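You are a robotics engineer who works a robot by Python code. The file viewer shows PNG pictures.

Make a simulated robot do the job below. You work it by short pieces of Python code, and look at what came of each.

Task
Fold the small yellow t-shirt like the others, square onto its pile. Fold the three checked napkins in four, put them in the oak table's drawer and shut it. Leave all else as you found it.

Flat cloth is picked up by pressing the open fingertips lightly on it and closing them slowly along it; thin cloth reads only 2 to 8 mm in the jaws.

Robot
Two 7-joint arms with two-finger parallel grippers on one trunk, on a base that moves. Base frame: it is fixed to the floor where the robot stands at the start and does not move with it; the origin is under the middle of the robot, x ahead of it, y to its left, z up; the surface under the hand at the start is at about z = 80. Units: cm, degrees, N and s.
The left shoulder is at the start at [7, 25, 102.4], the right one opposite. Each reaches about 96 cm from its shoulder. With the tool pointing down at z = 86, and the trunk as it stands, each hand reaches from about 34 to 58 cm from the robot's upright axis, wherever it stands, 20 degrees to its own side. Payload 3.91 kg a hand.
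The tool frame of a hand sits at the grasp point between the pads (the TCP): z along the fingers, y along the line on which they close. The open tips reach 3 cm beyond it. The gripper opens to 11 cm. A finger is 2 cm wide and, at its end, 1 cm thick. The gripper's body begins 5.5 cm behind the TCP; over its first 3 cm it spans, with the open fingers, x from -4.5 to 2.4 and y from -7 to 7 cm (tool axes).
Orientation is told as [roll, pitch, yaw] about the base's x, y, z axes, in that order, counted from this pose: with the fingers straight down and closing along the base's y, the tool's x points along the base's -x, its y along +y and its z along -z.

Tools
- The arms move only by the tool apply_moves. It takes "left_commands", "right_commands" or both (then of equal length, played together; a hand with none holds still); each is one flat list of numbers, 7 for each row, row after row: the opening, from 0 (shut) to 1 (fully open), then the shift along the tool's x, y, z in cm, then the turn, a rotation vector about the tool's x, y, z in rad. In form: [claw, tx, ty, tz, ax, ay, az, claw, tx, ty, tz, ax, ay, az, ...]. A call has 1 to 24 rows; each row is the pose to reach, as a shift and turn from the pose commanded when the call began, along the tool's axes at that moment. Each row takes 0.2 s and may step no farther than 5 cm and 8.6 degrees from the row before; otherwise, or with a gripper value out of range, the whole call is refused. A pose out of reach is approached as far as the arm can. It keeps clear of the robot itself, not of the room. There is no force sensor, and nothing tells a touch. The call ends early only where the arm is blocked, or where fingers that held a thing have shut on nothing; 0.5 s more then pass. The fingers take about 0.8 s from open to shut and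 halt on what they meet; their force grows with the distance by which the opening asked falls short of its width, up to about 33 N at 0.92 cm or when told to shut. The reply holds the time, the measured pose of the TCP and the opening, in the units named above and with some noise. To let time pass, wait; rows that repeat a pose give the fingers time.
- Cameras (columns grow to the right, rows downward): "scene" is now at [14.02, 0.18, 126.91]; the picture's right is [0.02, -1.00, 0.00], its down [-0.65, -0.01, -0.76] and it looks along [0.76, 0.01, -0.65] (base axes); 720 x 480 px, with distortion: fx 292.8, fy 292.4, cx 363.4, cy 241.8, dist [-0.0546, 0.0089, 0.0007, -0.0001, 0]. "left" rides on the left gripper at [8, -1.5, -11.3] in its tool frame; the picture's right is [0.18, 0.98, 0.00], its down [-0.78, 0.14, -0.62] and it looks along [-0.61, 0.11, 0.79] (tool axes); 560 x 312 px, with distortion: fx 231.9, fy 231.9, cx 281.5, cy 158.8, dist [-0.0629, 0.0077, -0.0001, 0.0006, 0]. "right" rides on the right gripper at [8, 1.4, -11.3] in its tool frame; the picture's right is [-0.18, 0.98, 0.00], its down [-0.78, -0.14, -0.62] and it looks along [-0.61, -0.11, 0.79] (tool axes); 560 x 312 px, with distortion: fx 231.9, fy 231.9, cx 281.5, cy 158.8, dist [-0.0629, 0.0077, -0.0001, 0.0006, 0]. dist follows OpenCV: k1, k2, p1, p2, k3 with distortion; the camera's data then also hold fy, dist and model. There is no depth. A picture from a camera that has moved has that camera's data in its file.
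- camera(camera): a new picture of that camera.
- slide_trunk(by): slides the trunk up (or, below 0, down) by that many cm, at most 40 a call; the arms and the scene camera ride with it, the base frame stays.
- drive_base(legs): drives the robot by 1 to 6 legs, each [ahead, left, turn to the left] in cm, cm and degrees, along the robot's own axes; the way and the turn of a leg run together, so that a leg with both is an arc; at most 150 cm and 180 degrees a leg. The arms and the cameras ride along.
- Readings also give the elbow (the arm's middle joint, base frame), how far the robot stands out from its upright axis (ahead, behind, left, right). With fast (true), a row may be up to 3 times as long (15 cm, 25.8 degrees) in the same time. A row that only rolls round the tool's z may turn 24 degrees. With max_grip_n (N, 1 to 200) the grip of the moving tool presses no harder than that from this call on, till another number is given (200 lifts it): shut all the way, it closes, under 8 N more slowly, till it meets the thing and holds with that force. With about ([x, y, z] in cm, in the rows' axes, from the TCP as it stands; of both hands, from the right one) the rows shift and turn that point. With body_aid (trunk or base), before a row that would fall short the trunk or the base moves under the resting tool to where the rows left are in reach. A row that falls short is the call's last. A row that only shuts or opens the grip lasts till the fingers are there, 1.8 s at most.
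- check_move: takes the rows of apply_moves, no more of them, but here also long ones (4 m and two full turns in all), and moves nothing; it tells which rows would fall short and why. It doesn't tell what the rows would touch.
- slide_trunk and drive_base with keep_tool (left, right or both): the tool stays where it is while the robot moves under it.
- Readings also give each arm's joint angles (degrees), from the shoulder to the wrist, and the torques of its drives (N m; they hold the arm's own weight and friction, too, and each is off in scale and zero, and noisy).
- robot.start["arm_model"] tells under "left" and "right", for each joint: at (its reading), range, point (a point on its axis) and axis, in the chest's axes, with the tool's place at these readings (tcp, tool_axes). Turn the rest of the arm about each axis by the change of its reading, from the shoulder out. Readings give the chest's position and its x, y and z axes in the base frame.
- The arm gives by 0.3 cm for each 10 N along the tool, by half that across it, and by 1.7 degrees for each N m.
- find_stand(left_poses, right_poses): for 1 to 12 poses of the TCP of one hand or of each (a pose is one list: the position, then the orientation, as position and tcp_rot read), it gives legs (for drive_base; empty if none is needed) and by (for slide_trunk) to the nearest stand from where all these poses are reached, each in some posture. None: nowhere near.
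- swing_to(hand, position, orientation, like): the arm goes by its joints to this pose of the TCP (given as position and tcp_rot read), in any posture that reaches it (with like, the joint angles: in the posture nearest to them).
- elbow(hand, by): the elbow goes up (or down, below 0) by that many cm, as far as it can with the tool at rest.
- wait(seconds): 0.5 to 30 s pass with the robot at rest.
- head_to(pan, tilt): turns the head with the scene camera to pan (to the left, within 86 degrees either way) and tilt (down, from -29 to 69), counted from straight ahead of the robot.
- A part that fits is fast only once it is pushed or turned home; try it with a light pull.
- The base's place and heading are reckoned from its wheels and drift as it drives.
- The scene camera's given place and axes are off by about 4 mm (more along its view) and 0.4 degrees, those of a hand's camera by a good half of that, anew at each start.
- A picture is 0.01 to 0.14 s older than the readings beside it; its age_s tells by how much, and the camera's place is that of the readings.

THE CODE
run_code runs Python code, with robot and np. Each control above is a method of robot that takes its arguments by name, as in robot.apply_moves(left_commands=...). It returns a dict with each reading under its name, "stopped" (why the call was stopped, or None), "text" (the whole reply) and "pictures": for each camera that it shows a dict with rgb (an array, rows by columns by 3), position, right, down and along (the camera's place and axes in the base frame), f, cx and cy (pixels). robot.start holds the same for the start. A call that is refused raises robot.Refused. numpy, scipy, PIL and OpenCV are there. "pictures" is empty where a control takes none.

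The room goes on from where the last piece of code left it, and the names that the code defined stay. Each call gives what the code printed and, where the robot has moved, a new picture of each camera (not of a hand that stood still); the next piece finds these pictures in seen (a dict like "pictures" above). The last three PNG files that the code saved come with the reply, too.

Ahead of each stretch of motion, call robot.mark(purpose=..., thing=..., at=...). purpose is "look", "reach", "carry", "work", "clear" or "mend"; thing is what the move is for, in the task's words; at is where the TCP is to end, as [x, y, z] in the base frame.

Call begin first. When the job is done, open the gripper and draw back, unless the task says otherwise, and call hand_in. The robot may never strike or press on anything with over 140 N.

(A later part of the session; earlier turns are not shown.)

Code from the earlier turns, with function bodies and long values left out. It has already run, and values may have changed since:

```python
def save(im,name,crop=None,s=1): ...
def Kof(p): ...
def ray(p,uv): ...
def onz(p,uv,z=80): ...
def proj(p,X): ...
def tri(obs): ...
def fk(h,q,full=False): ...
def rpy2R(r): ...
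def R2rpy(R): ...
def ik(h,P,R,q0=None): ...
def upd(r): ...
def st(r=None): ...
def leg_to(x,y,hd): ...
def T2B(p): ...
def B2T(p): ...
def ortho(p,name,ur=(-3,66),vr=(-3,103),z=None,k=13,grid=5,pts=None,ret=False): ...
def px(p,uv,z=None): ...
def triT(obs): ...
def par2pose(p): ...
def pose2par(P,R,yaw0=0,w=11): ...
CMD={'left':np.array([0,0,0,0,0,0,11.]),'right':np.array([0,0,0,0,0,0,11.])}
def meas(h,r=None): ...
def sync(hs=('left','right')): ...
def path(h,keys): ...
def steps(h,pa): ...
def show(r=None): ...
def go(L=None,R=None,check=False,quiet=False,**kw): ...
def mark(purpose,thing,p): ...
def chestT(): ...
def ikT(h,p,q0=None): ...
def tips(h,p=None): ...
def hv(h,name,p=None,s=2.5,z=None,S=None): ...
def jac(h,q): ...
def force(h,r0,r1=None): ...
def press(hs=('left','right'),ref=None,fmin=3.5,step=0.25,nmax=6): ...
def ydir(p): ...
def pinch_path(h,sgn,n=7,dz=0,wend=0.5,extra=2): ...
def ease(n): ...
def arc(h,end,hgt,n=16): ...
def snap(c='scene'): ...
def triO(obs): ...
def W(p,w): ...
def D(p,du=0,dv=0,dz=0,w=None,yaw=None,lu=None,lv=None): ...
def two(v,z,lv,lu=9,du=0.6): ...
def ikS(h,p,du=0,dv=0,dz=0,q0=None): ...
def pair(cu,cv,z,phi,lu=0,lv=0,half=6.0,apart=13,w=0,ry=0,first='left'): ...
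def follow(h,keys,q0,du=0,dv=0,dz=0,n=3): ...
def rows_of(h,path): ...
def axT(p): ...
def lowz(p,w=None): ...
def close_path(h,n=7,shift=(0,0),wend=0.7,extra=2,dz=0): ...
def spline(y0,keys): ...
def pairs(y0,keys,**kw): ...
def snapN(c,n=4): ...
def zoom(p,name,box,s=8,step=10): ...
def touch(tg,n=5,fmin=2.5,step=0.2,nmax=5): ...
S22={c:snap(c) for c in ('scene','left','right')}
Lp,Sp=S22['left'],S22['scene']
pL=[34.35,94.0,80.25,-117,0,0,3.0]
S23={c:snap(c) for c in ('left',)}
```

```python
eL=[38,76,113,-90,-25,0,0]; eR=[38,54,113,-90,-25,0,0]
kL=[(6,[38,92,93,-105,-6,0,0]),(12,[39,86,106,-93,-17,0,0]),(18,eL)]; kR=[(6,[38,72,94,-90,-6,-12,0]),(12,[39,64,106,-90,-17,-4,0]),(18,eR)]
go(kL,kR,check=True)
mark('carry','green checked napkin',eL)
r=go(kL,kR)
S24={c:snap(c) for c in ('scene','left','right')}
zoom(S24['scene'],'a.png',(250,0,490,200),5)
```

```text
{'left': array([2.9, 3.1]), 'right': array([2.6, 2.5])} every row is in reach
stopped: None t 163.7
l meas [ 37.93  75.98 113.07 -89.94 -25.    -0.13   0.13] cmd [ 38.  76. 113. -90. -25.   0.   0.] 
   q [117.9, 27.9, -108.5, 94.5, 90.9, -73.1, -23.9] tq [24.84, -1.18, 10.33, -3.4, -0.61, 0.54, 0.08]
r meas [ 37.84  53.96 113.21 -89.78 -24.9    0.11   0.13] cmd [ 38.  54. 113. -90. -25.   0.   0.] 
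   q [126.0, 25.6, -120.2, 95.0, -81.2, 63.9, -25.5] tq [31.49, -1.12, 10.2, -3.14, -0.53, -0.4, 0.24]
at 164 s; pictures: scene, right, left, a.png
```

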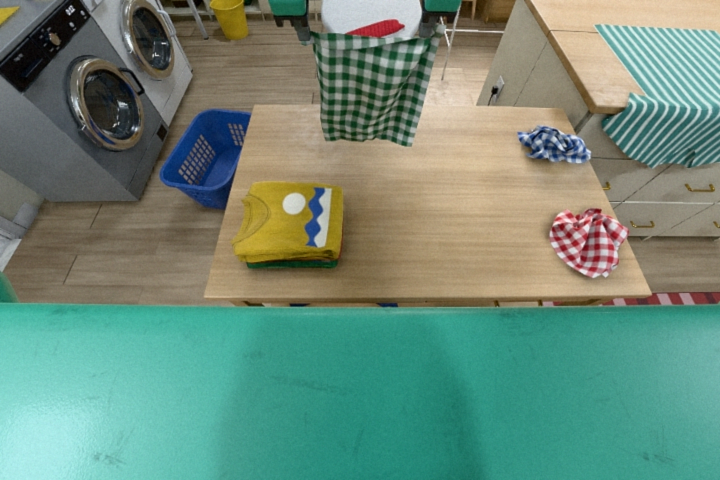

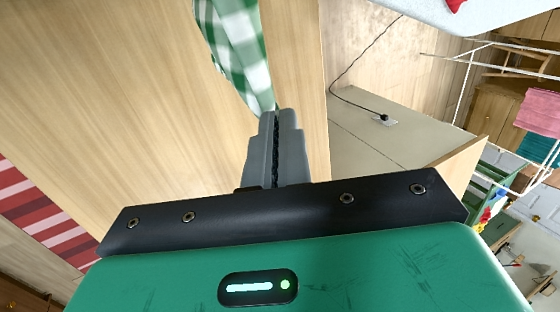

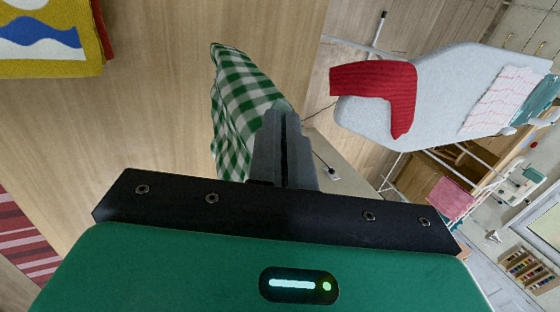

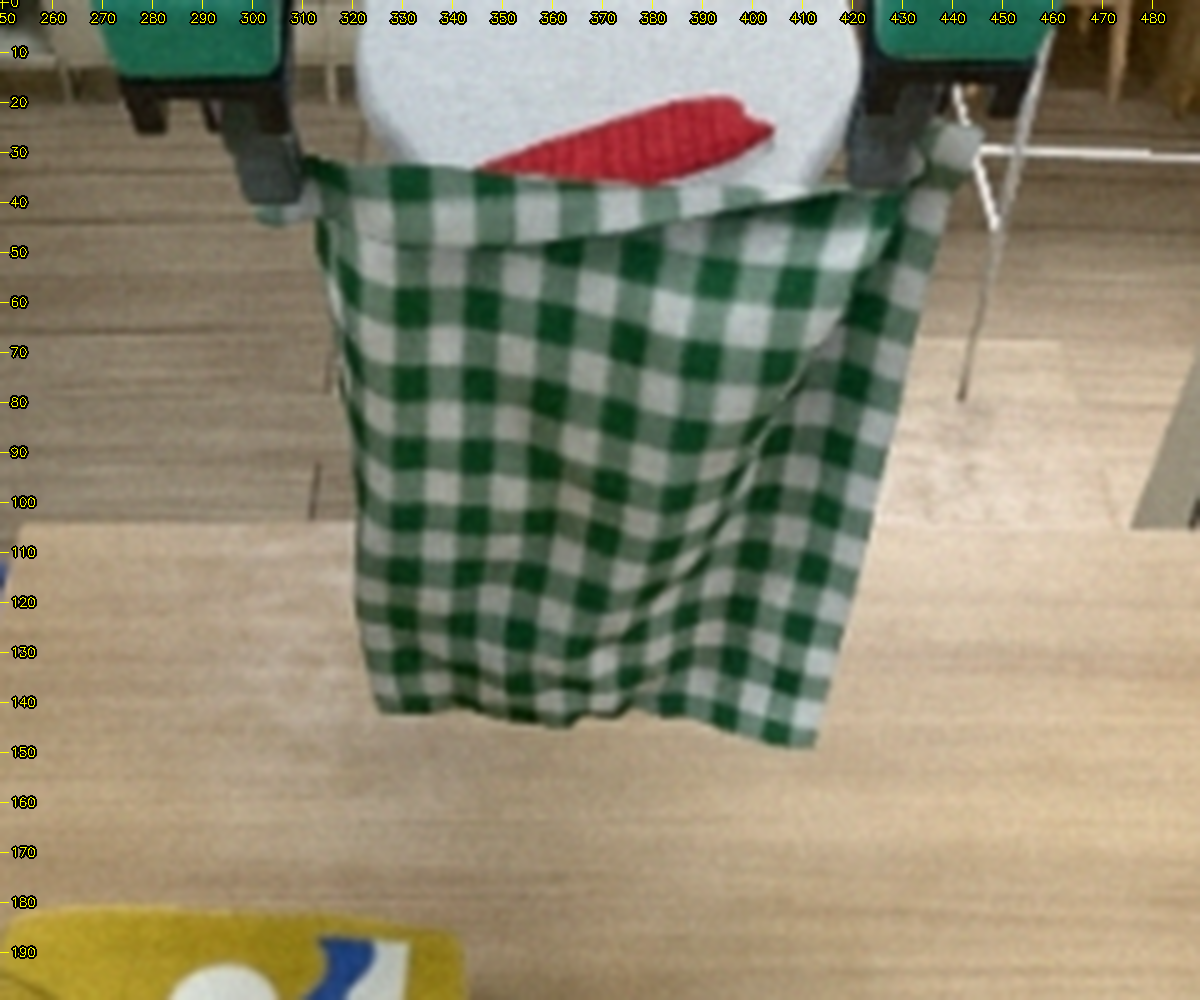

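```python
Lp,Sp=S24['left'],S24['scene']
def onu(p,uv,u):
    d=B2T(p['position']+ray(p,uv))-B2T(p['position']); o=B2T(p['position']); return o+d*((u-o[0])/d[:,:1])
print('BL',triT([(Lp,(212,43)),(Sp,(325,142))]))
print(onu(Sp,[(325,142),(412.5,149),(310,31),(445,28),(433,25)],38.5))
mark('carry','green checked napkin',D(CMD['left'],0,-17))
r=upd(robot.drive_base(legs=[[0,-17,0]])); sync(); show(); print(chestT(),B2T(r['robot x, y, heading']))
s=snap(); zoom(s,'a.png',(250,0,490,200),5); print('FR',px(s,(580,298)))
```

```text
BL (array([38.37, 74.84, 87.72]), array([0.21, 0.21]))
[[ 38.5   74.66  87.74]
 [ 38.5   52.07  85.46]
 [ 38.5   74.61 113.93]
 [ 38.5   50.63 114.63]
 [ 38.5   52.86 115.08]]
stopped: None t 166.4
l meas [ 37.94  59.34 113.13 -89.82 -25.    -0.08   0.13] cmd [ 37.94  59.34 113.13 -89.82 -25.    -0.08   0.  ] 
   q [118.0, 26.0, -108.5, 94.1, 90.9, -73.7, -22.6] tq [25.81, -1.42, 9.97, -3.33, -0.7, 0.58, -0.02]
r meas [ 37.87  37.37 113.31 -89.8  -24.9    0.02   0.13] cmd [ 37.87  37.37 113.31 -89.8  -24.9    0.02   0.  ] 
   q [126.2, 27.8, -120.5, 96.4, -81.7, 63.2, -26.0] tq [31.24, -1.34, 10.11, -3.28, -0.49, -0.31, 0.16]
[-29.77  50.18 120.13] [-30.12  48.06 -23.  ]
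FR [ 0.22  0.97 80.3 ]
at 167 s; pictures: scene, right, left, a.png
```

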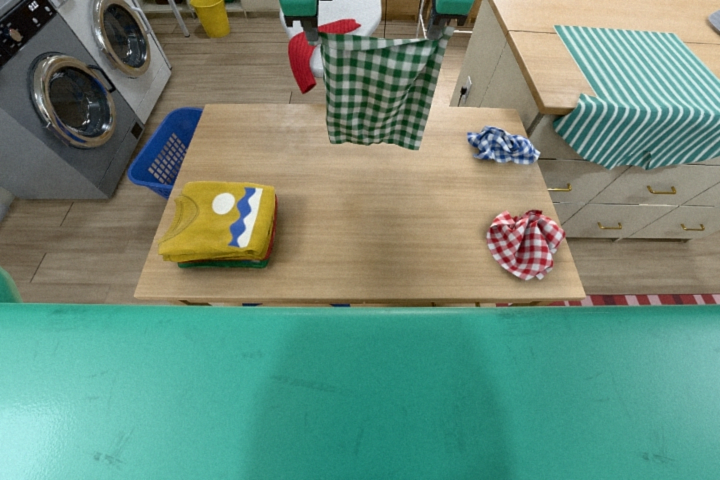

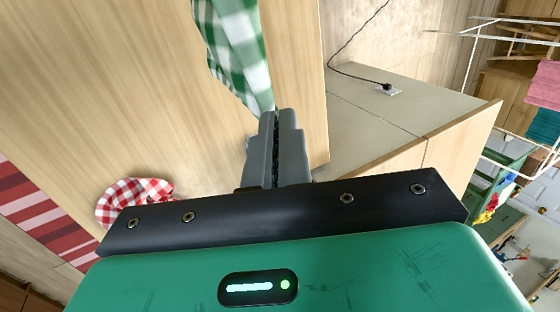

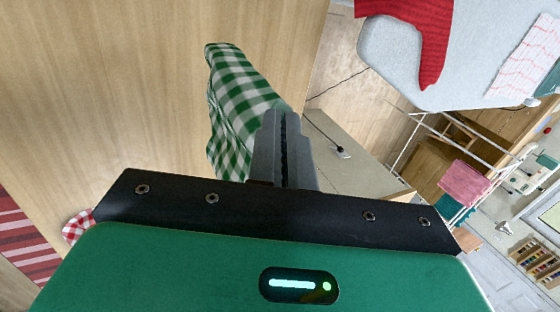

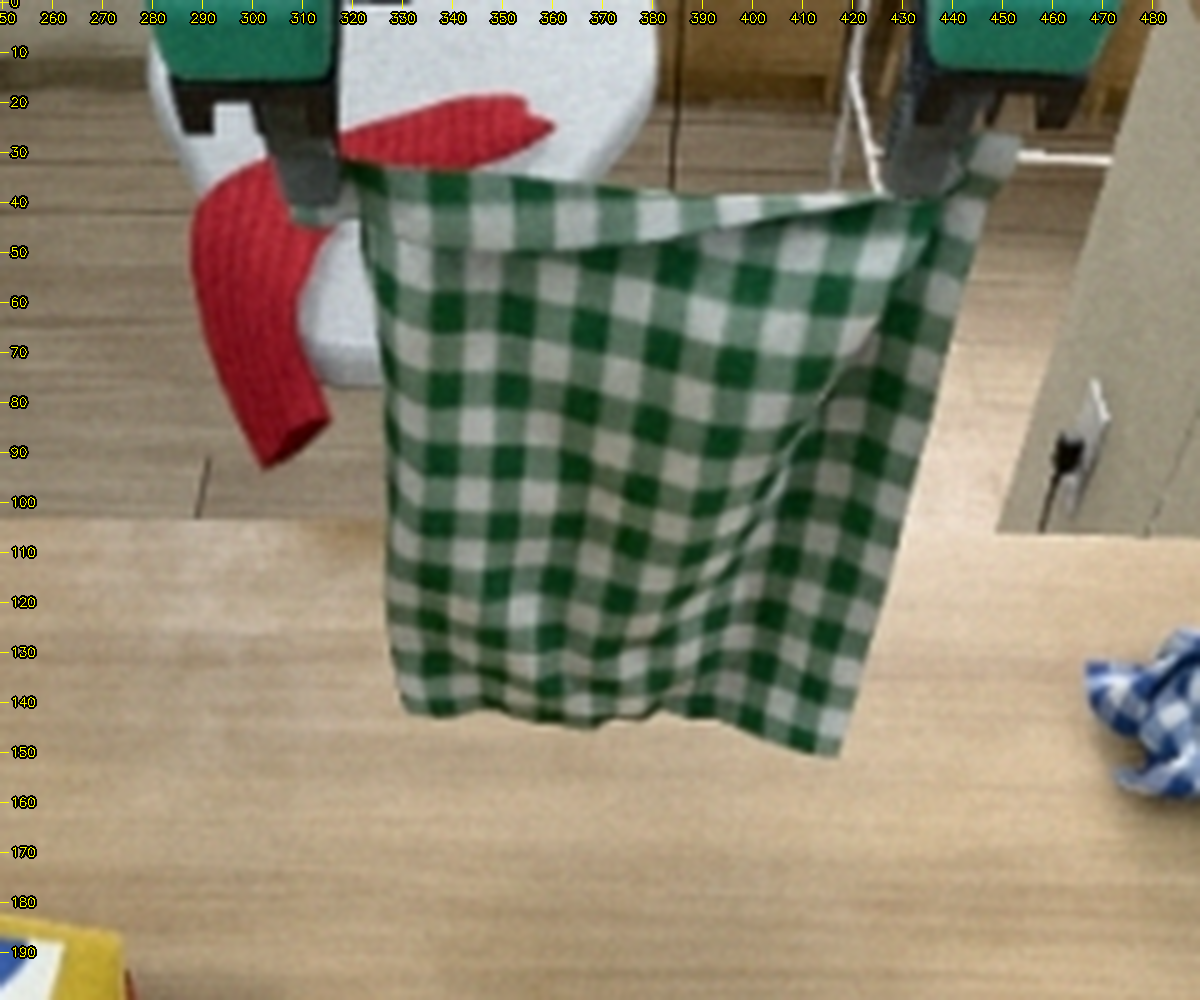

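```python
kL=[(5,[50,59.6,107,-90,-25,0,0]),(9,[43,59.8,101.5,-90,-25,0,0]),(14,[29,59.8,93,-90,-25,0,0]),(19,[17,59.8,86,-90,-22,0,0]),(23,[11,59.8,83,-90,-18,0,0])]
kR=[(5,[50,37.2,109,-90,-25,0,0]),(9,[42.5,37,103.3,-90,-25,0,0]),(14,[27.7,37,94,-90,-25,0,0]),(19,[15,37,86.3,-90,-22,0,0]),(23,[9,37,83,-90,-18,0,0])]
go(kL,kR,check=True)
mark('work','green checked napkin',kL[-1][1])
r=go(kL,kR)
S25={c:snap(c) for c in ('scene','left','right')}
ortho(S25['scene'],'a.png',ur=(0,50),vr=(20,75),k=20)
```

```text
{'left': array([3.9, 1.3]), 'right': array([3.7, 1.3])} every row is in reach
stopped: None t 174.6
l meas [ 10.99  59.76  82.97 -89.8  -18.     0.04   0.13] cmd [ 11.   59.8  83.  -90.  -18.    0.    0. ] 
   q [92.4, 27.3, -123.9, 132.4, 50.6, -72.9, 25.8] tq [19.8, -0.39, 7.12, 2.72, -0.4, -0.06, 0.14]
r meas [  8.99  36.93  82.87 -89.7  -18.     0.01   0.13] cmd [  9.  37.  83. -90. -18.   0.   0.] 
   q [96.2, 28.6, -131.3, 136.4, -134.7, 67.7, 30.8] tq [25.26, 0.24, 7.13, 3.44, -0.22, 0.2, 0.29]
at 175 s; pictures: scene, right, left, a.png
```

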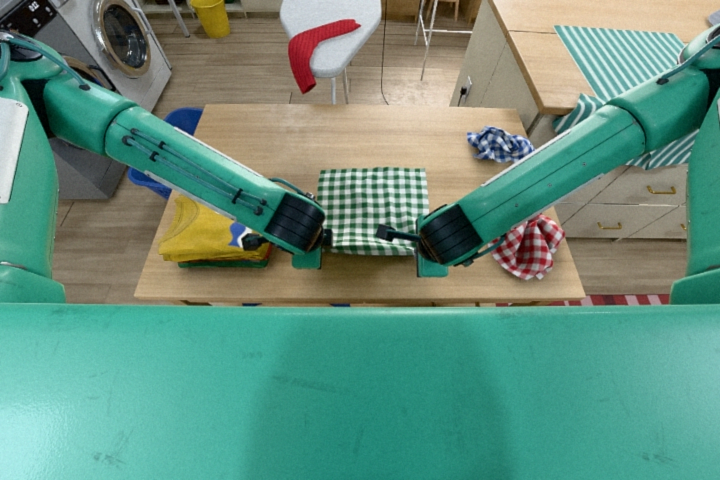

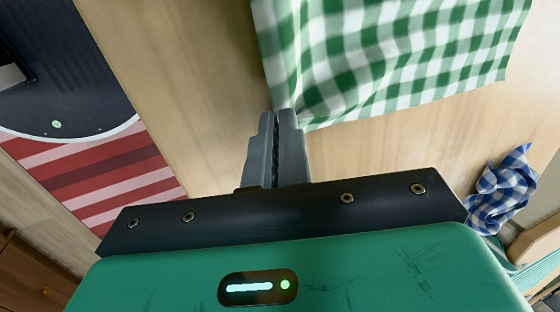

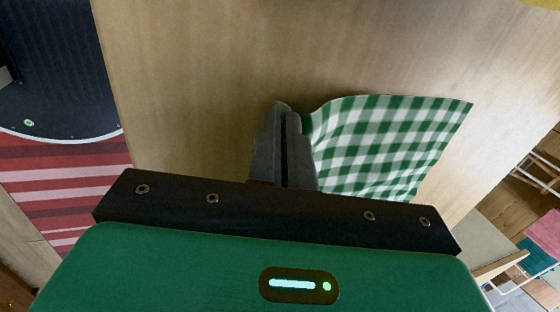

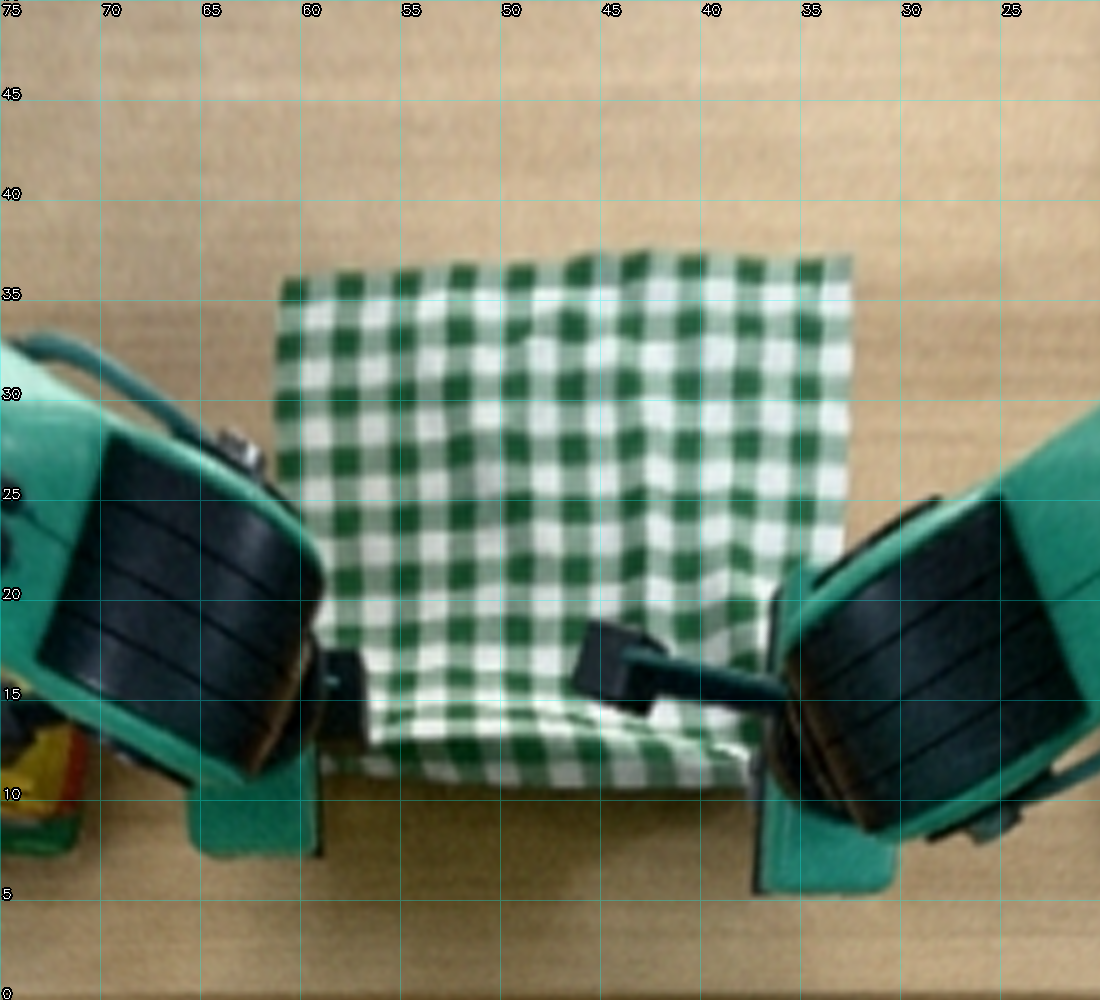

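```python
cL=px(S25['left'],(474,103),80.4); cR=px(S25['right'],(505,81),80.2); print(cL,cR)
sh=4.0
eL=[cL[0]-sh-3.0,59.9,81.5,-90,45,0,0]; eR=[cR[0]-sh-1.3,36.9,81.3,-90,45,0,0]
def fold_keys(h,e,sh,hgt,n0=4,n=19):
    p0=CMD[h].copy(); p1=D(p0,-sh,0,0); pa=[p0+(p1-p0)*t for t in ease(n0)] if n0 else []
    old=CMD[h]; CMD[h]=p1; a=arc(h,e,hgt,n); CMD[h]=old
    return np.array(pa+list(a))
aL=fold_keys('left',eL,sh,8.0); aR=fold_keys('right',eR,sh,9.5)
go(aL,aR,check=True)
```

```text
[35.34 61.38 80.4 ] [36.52 32.22 80.2 ]
{'left': array([2.6, 4.4]), 'right': array([3.1, 4.4])} every row is in reach
at 175 s; pictures: scene
```

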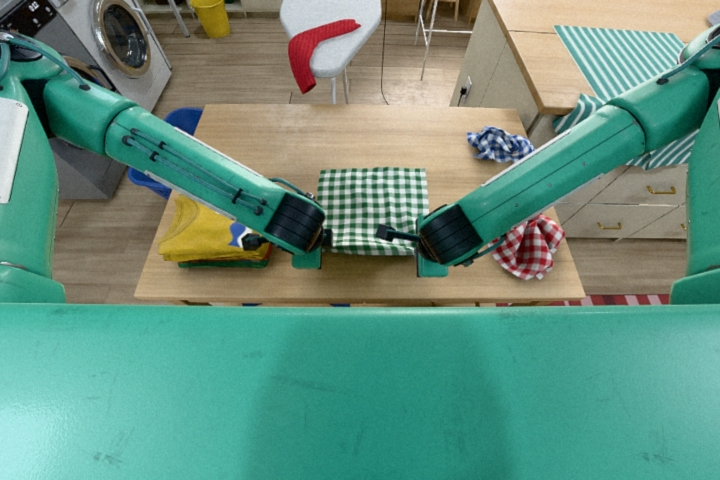

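```python
mark('work','green checked napkin',eL)
r=go(aL,aR)
S26={c:snap(c) for c in ('scene','left','right')}
ortho(S26['scene'],'a.png',ur=(5,45),vr=(22,72),k=24); zoom(S26['left'],'b.png',(170,20,400,190),5); zoom(S26['right'],'c.png',(170,20,400,190),5)
```

```text
stopped: None t 180.1
l meas [ 28.31  59.89  81.41 -90.02  44.9   -0.02   0.13] cmd [ 28.34  59.9   81.5  -90.    45.     0.     0.  ] 
   q [79.8, 9.8, -111.5, 48.5, 124.2, -102.6, -53.4] tq [30.31, -1.26, 6.65, -0.82, 0.15, -0.32, -0.07]
r meas [ 31.41  36.88  81.1  -89.64  45.1    0.06   0.13] cmd [ 31.22  36.9   81.3  -90.    45.     0.     0.  ] 
   q [78.6, 5.9, -114.8, 35.1, -53.7, 105.7, -64.0] tq [38.28, 0.85, 5.41, -0.8, -0.09, 0.65, 0.26]
at 180 s; pictures: scene, right, left, a.png, b.png, c.png
```

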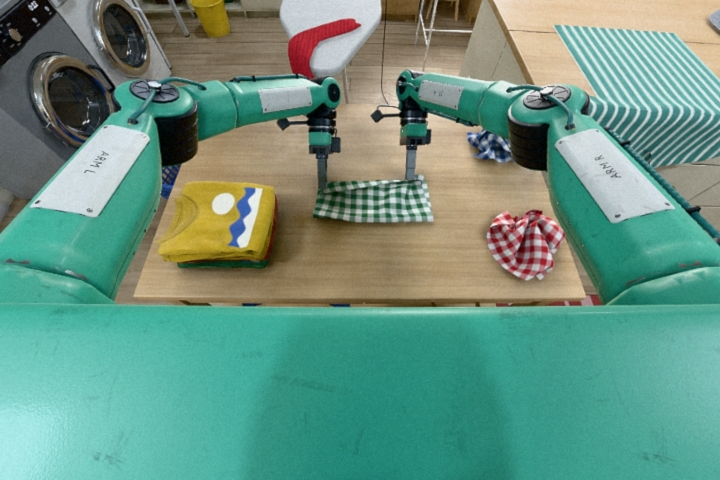

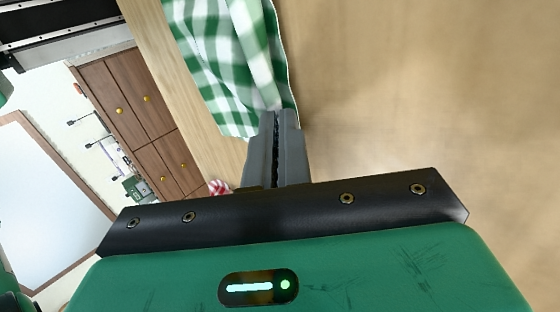

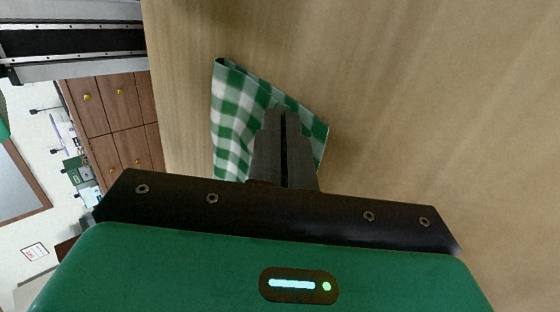

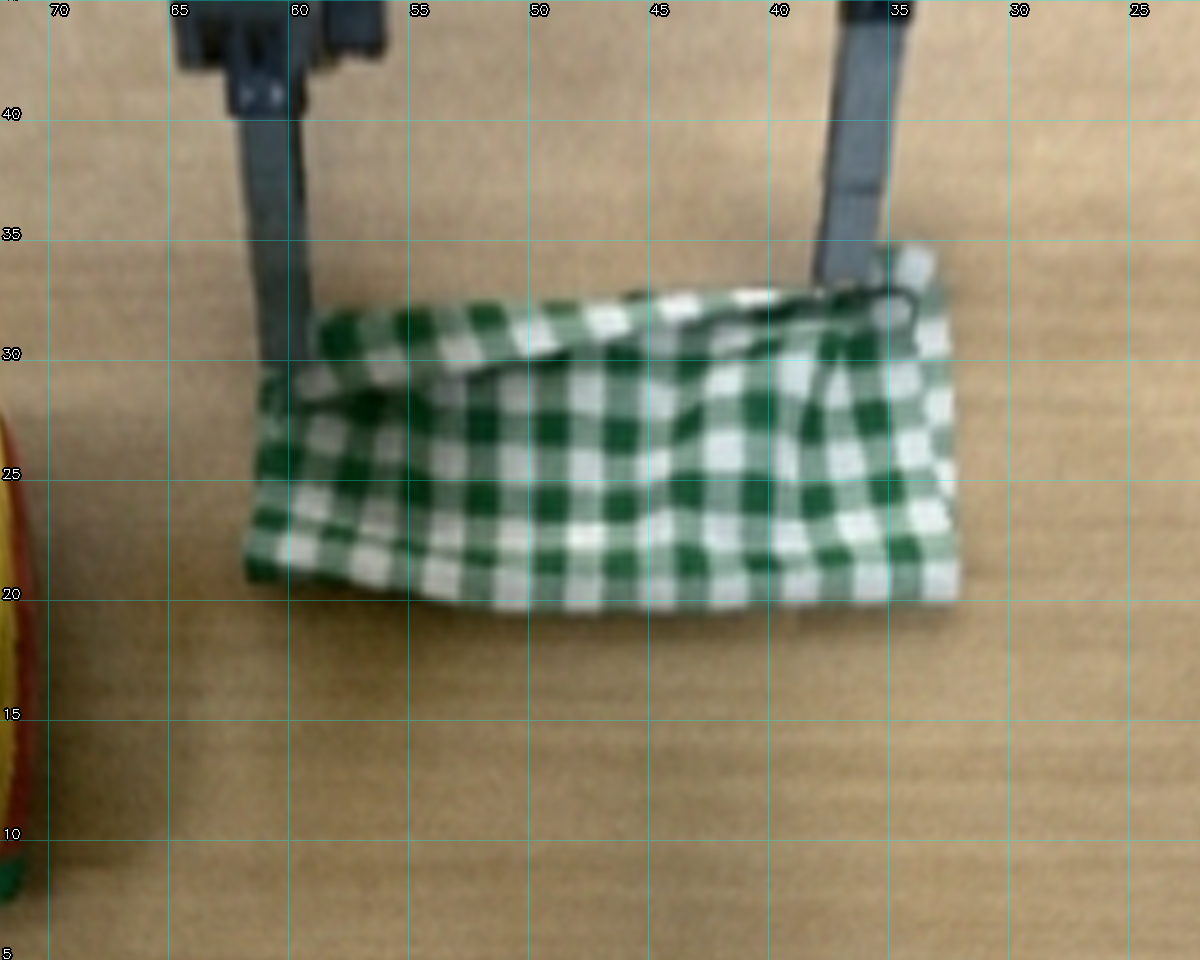

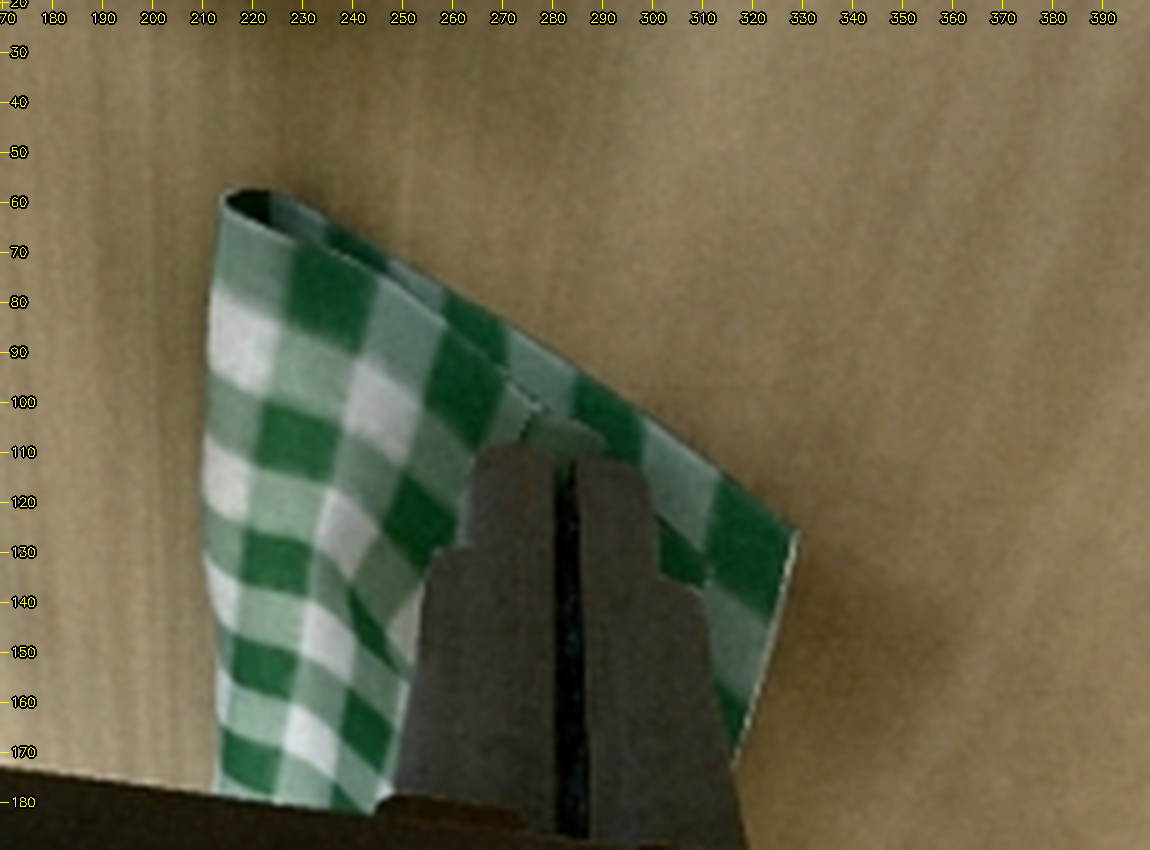

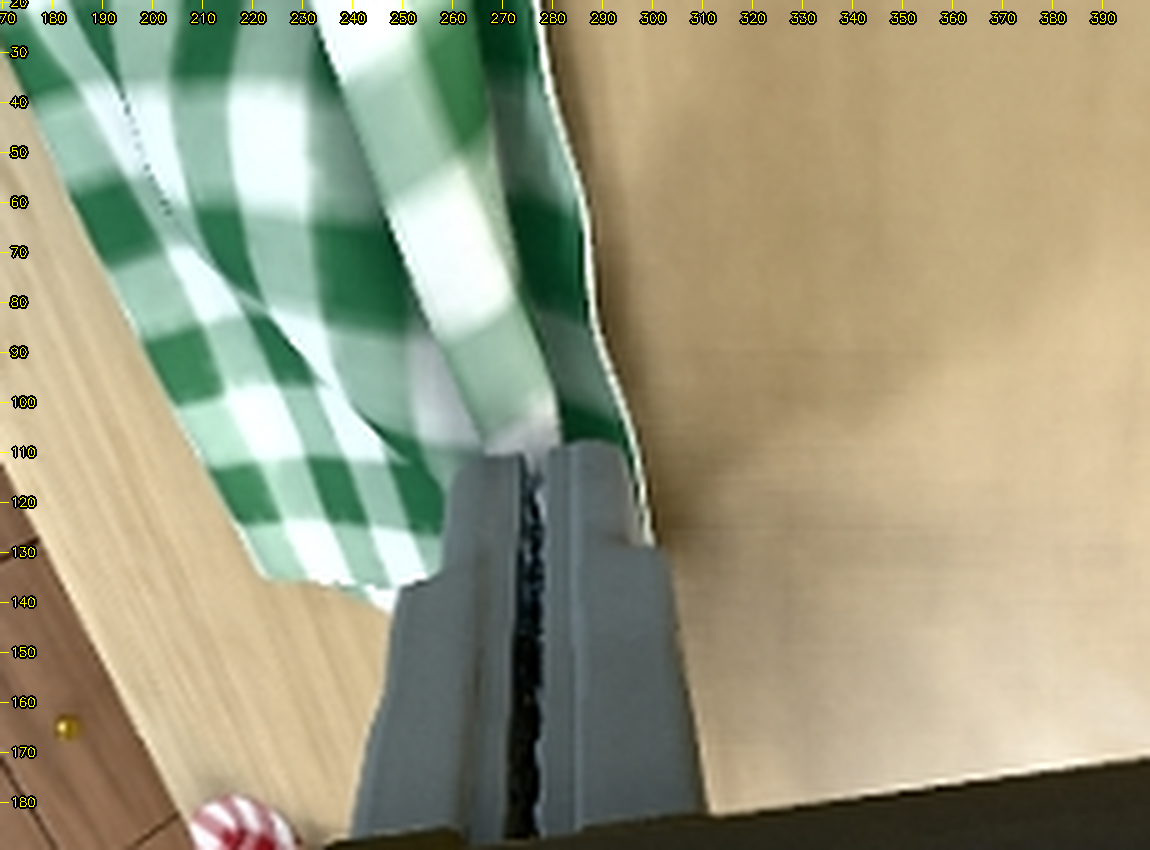

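```python
print(px(S26['left'],[(329,126),(313,113),(298,102),(285,93),(271,85),(259,78),(247,72),(224,58)],80.35))
print(px(S26['left'],[(214,60)],81))
print(px(S26['right'],[(299,127),(286,60),(222,135),(172,35)],80.3))
ortho(S26['left'],'a.png',ur=(12,38),vr=(45,68),k=40,z=80.6,grid=2); zoom(S26['scene'],'b.png',(305,165,445,230),10)
```

```text
[[31.35 61.13 80.35]
 [29.93 61.36 80.35]
 [28.52 61.52 80.35]
 [27.22 61.63 80.35]
 [25.73 61.65 80.35]
 [24.34 61.68 80.35]
 [22.85 61.63 80.35]
 [19.56 61.75 80.35]]
[[19.   61.45 81.  ]]
[[32.21 36.46 80.3 ]
 [31.96 41.08 80.3 ]
 [18.81 31.39 80.3 ]
 [15.85 42.7  80.3 ]]
at 180 s; pictures: a.png, b.png
```

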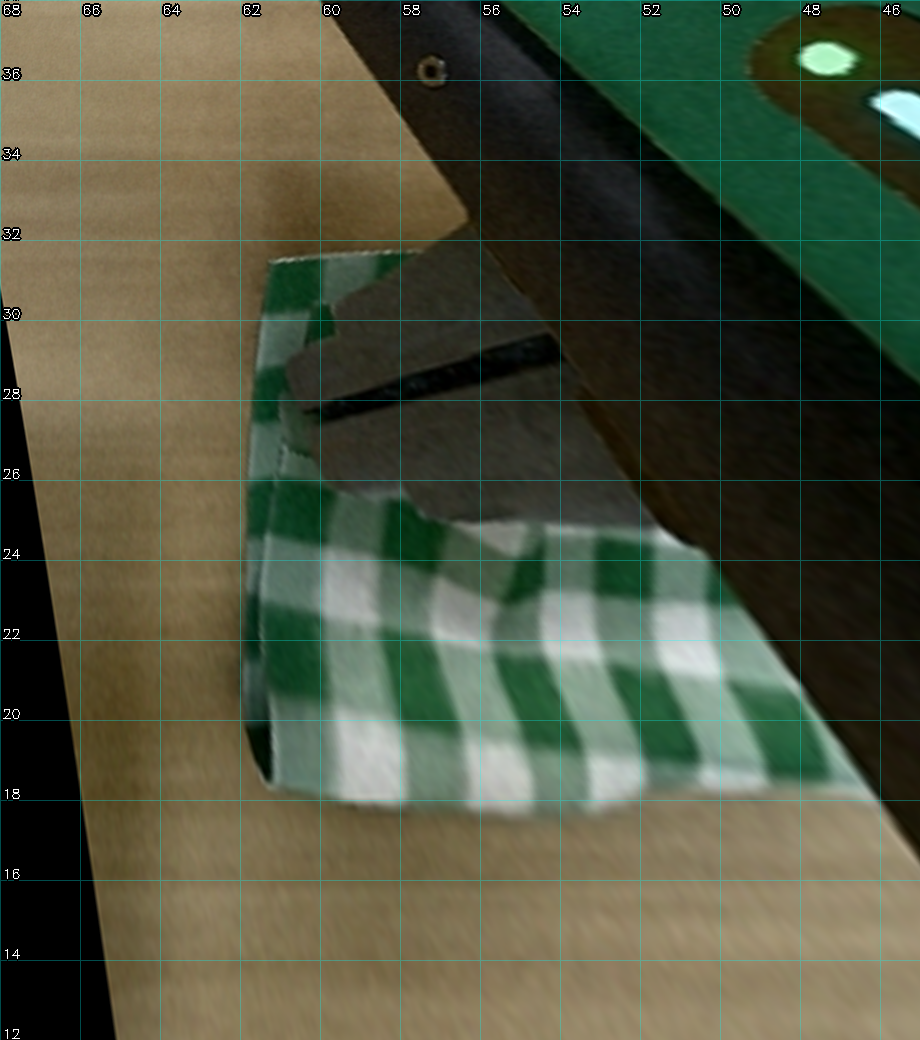

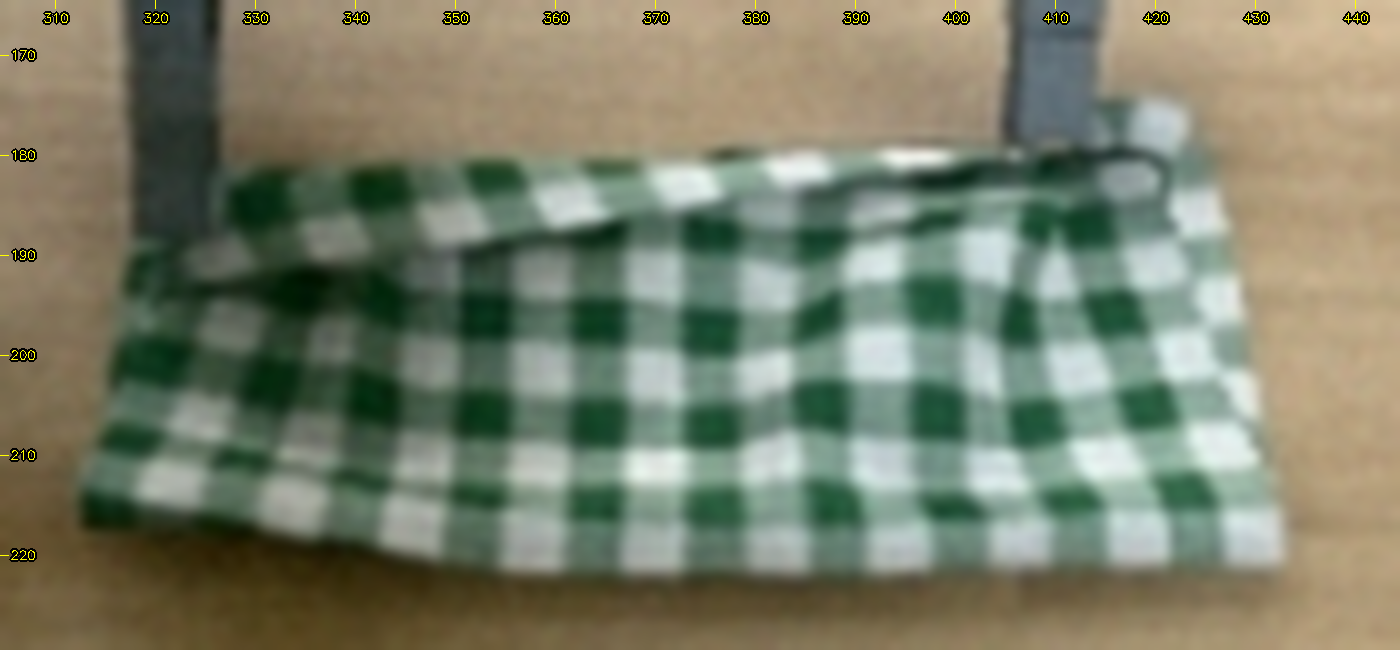

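```python
def open_path(h,w,sgn,n=4,extra=1):
    """open to w; the finger on the tool's sgn*y side stays"""
    p0=CMD[h].copy(); y=axT(p0)[:,1]; out=[]
    for i in range(1,n+1):
        p=p0.copy(); p[6]=w*i/n; p[:3]-=sgn*y*min(w,w*(i+1)/n)/2; out.append(p)
    return np.array(out+[out[-1]]*extra)
mark('clear','green checked napkin',CMD['left'])
r=go(open_path('left',3.2,1),open_path('right',3.2,1),quiet=True)
S27={c:snap(c) for c in ('scene','left','right')}
zoom(S27['scene'],'a.png',(305,160,445,230),10); zoom(S27['left'],'b.png',(170,20,400,190),5); zoom(S27['right'],'c.png',(170,20,400,190),5)
```

```text
at 182 s; pictures: scene, right, left, a.png, b.png, c.png
```

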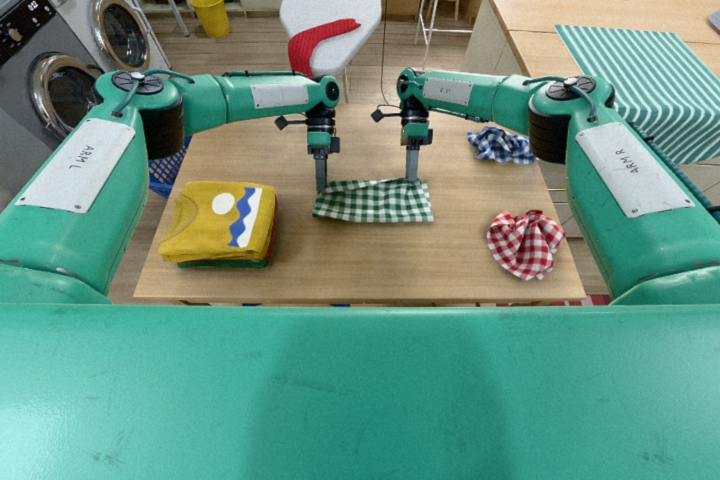

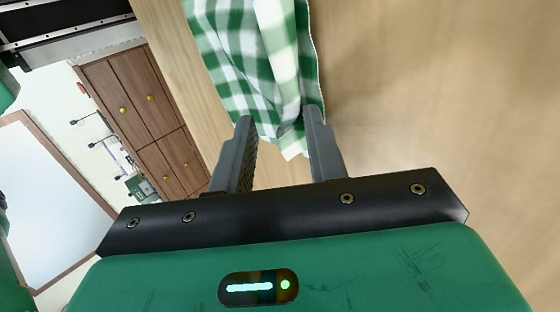

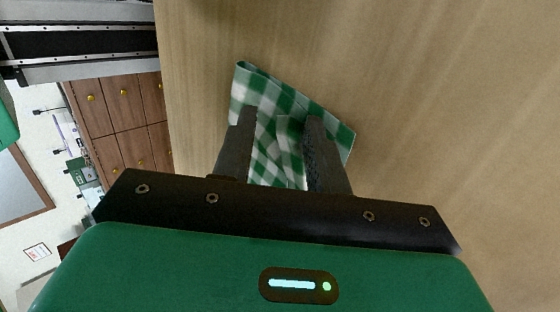

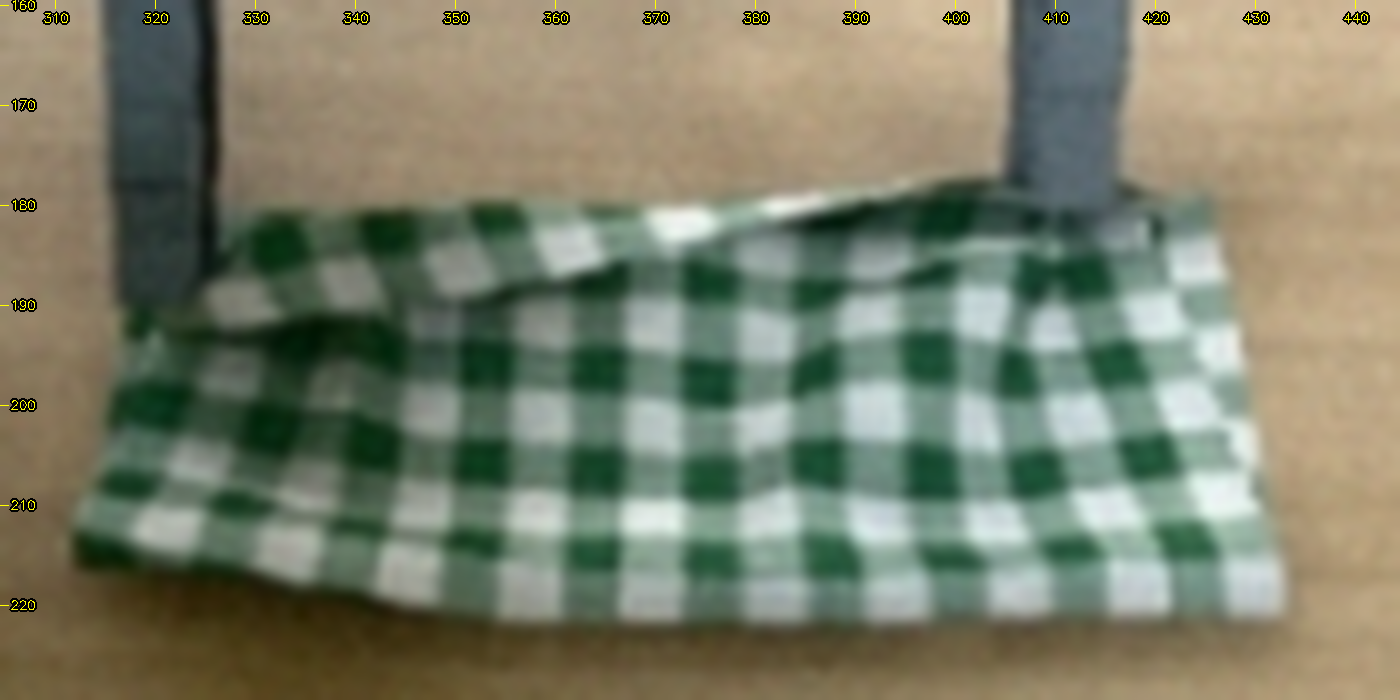

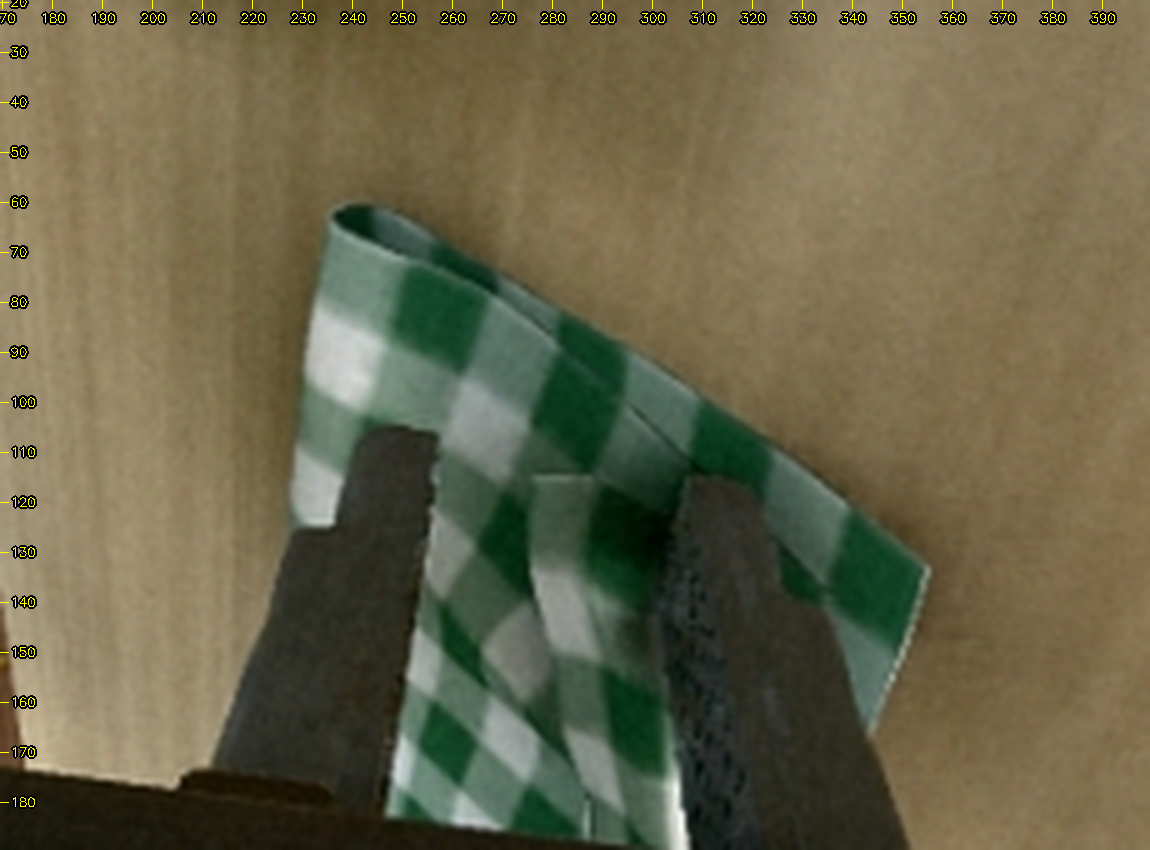

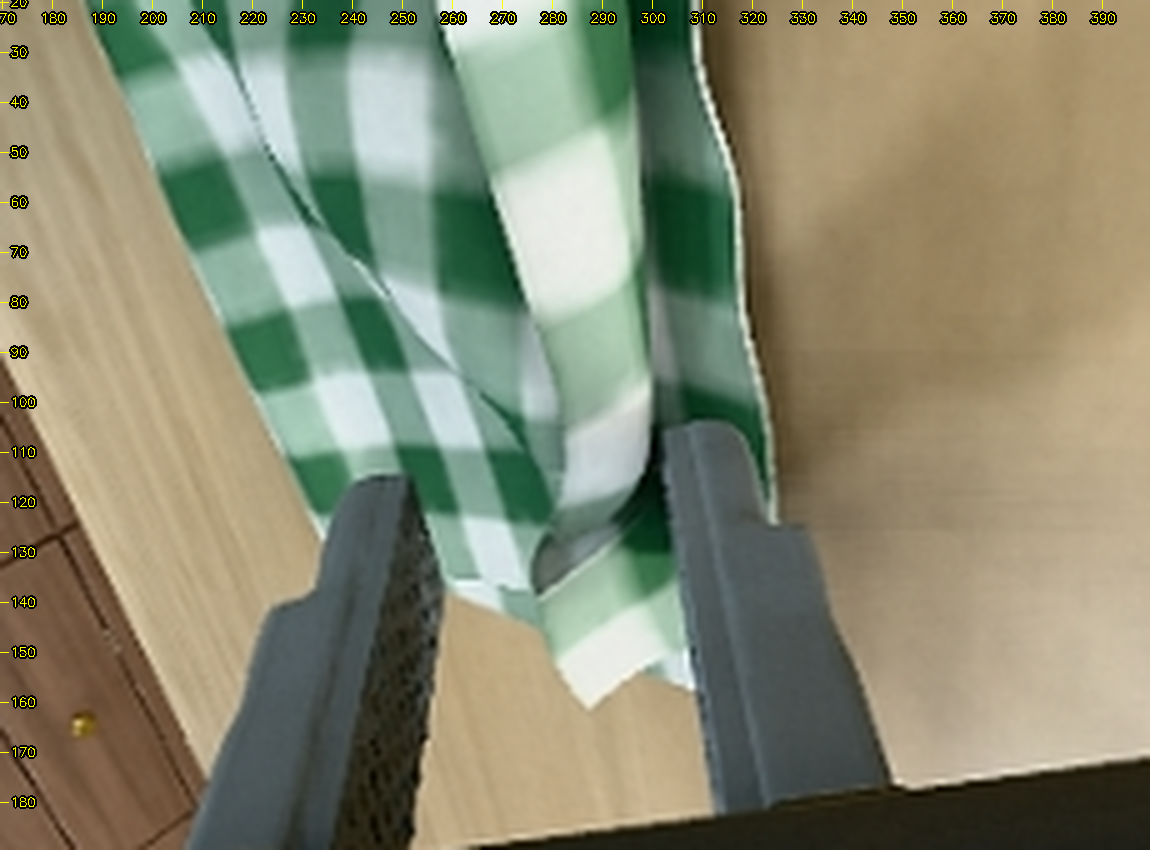

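```python
a,b=CMD['left'].copy(),CMD['right'].copy()
kL=[(4,D(a,3.2,0,2.6,lu=40)),(7,D(a,2,-1,5,lu=22,w=1.5)),(12,[24.5,56.5,85.5,-82,-5,0,0.3])]
kR=[(4,D(b,2.8,0,2.6,lu=38)),(7,D(b,1.5,0.5,5,lu=20,w=1.5,yaw=-100)),(12,[27,39,85.5,-125,-4,3,0.3])]
go(kL,kR,check=True)
mark('work','green checked napkin',kL[-1][1])
r=go(kL,kR,quiet=True)
S28={c:snap(c) for c in ('scene','left','right')}
zoom(S28['scene'],'a.png',(305,160,445,230),10); ortho(S28['left'],'b.png',ur=(16,38),vr=(28,66),k=30,z=81.3,grid=2); ortho(S28['right'],'c.png',ur=(16,38),vr=(28,66),k=30,z=81.3,grid=2)
```

```text
{'left': array([1.8, 7.4]), 'right': array([1.7, 9.2])} every row is in reach
at 186 s; pictures: scene, right, left, a.png, b.png, c.png
```

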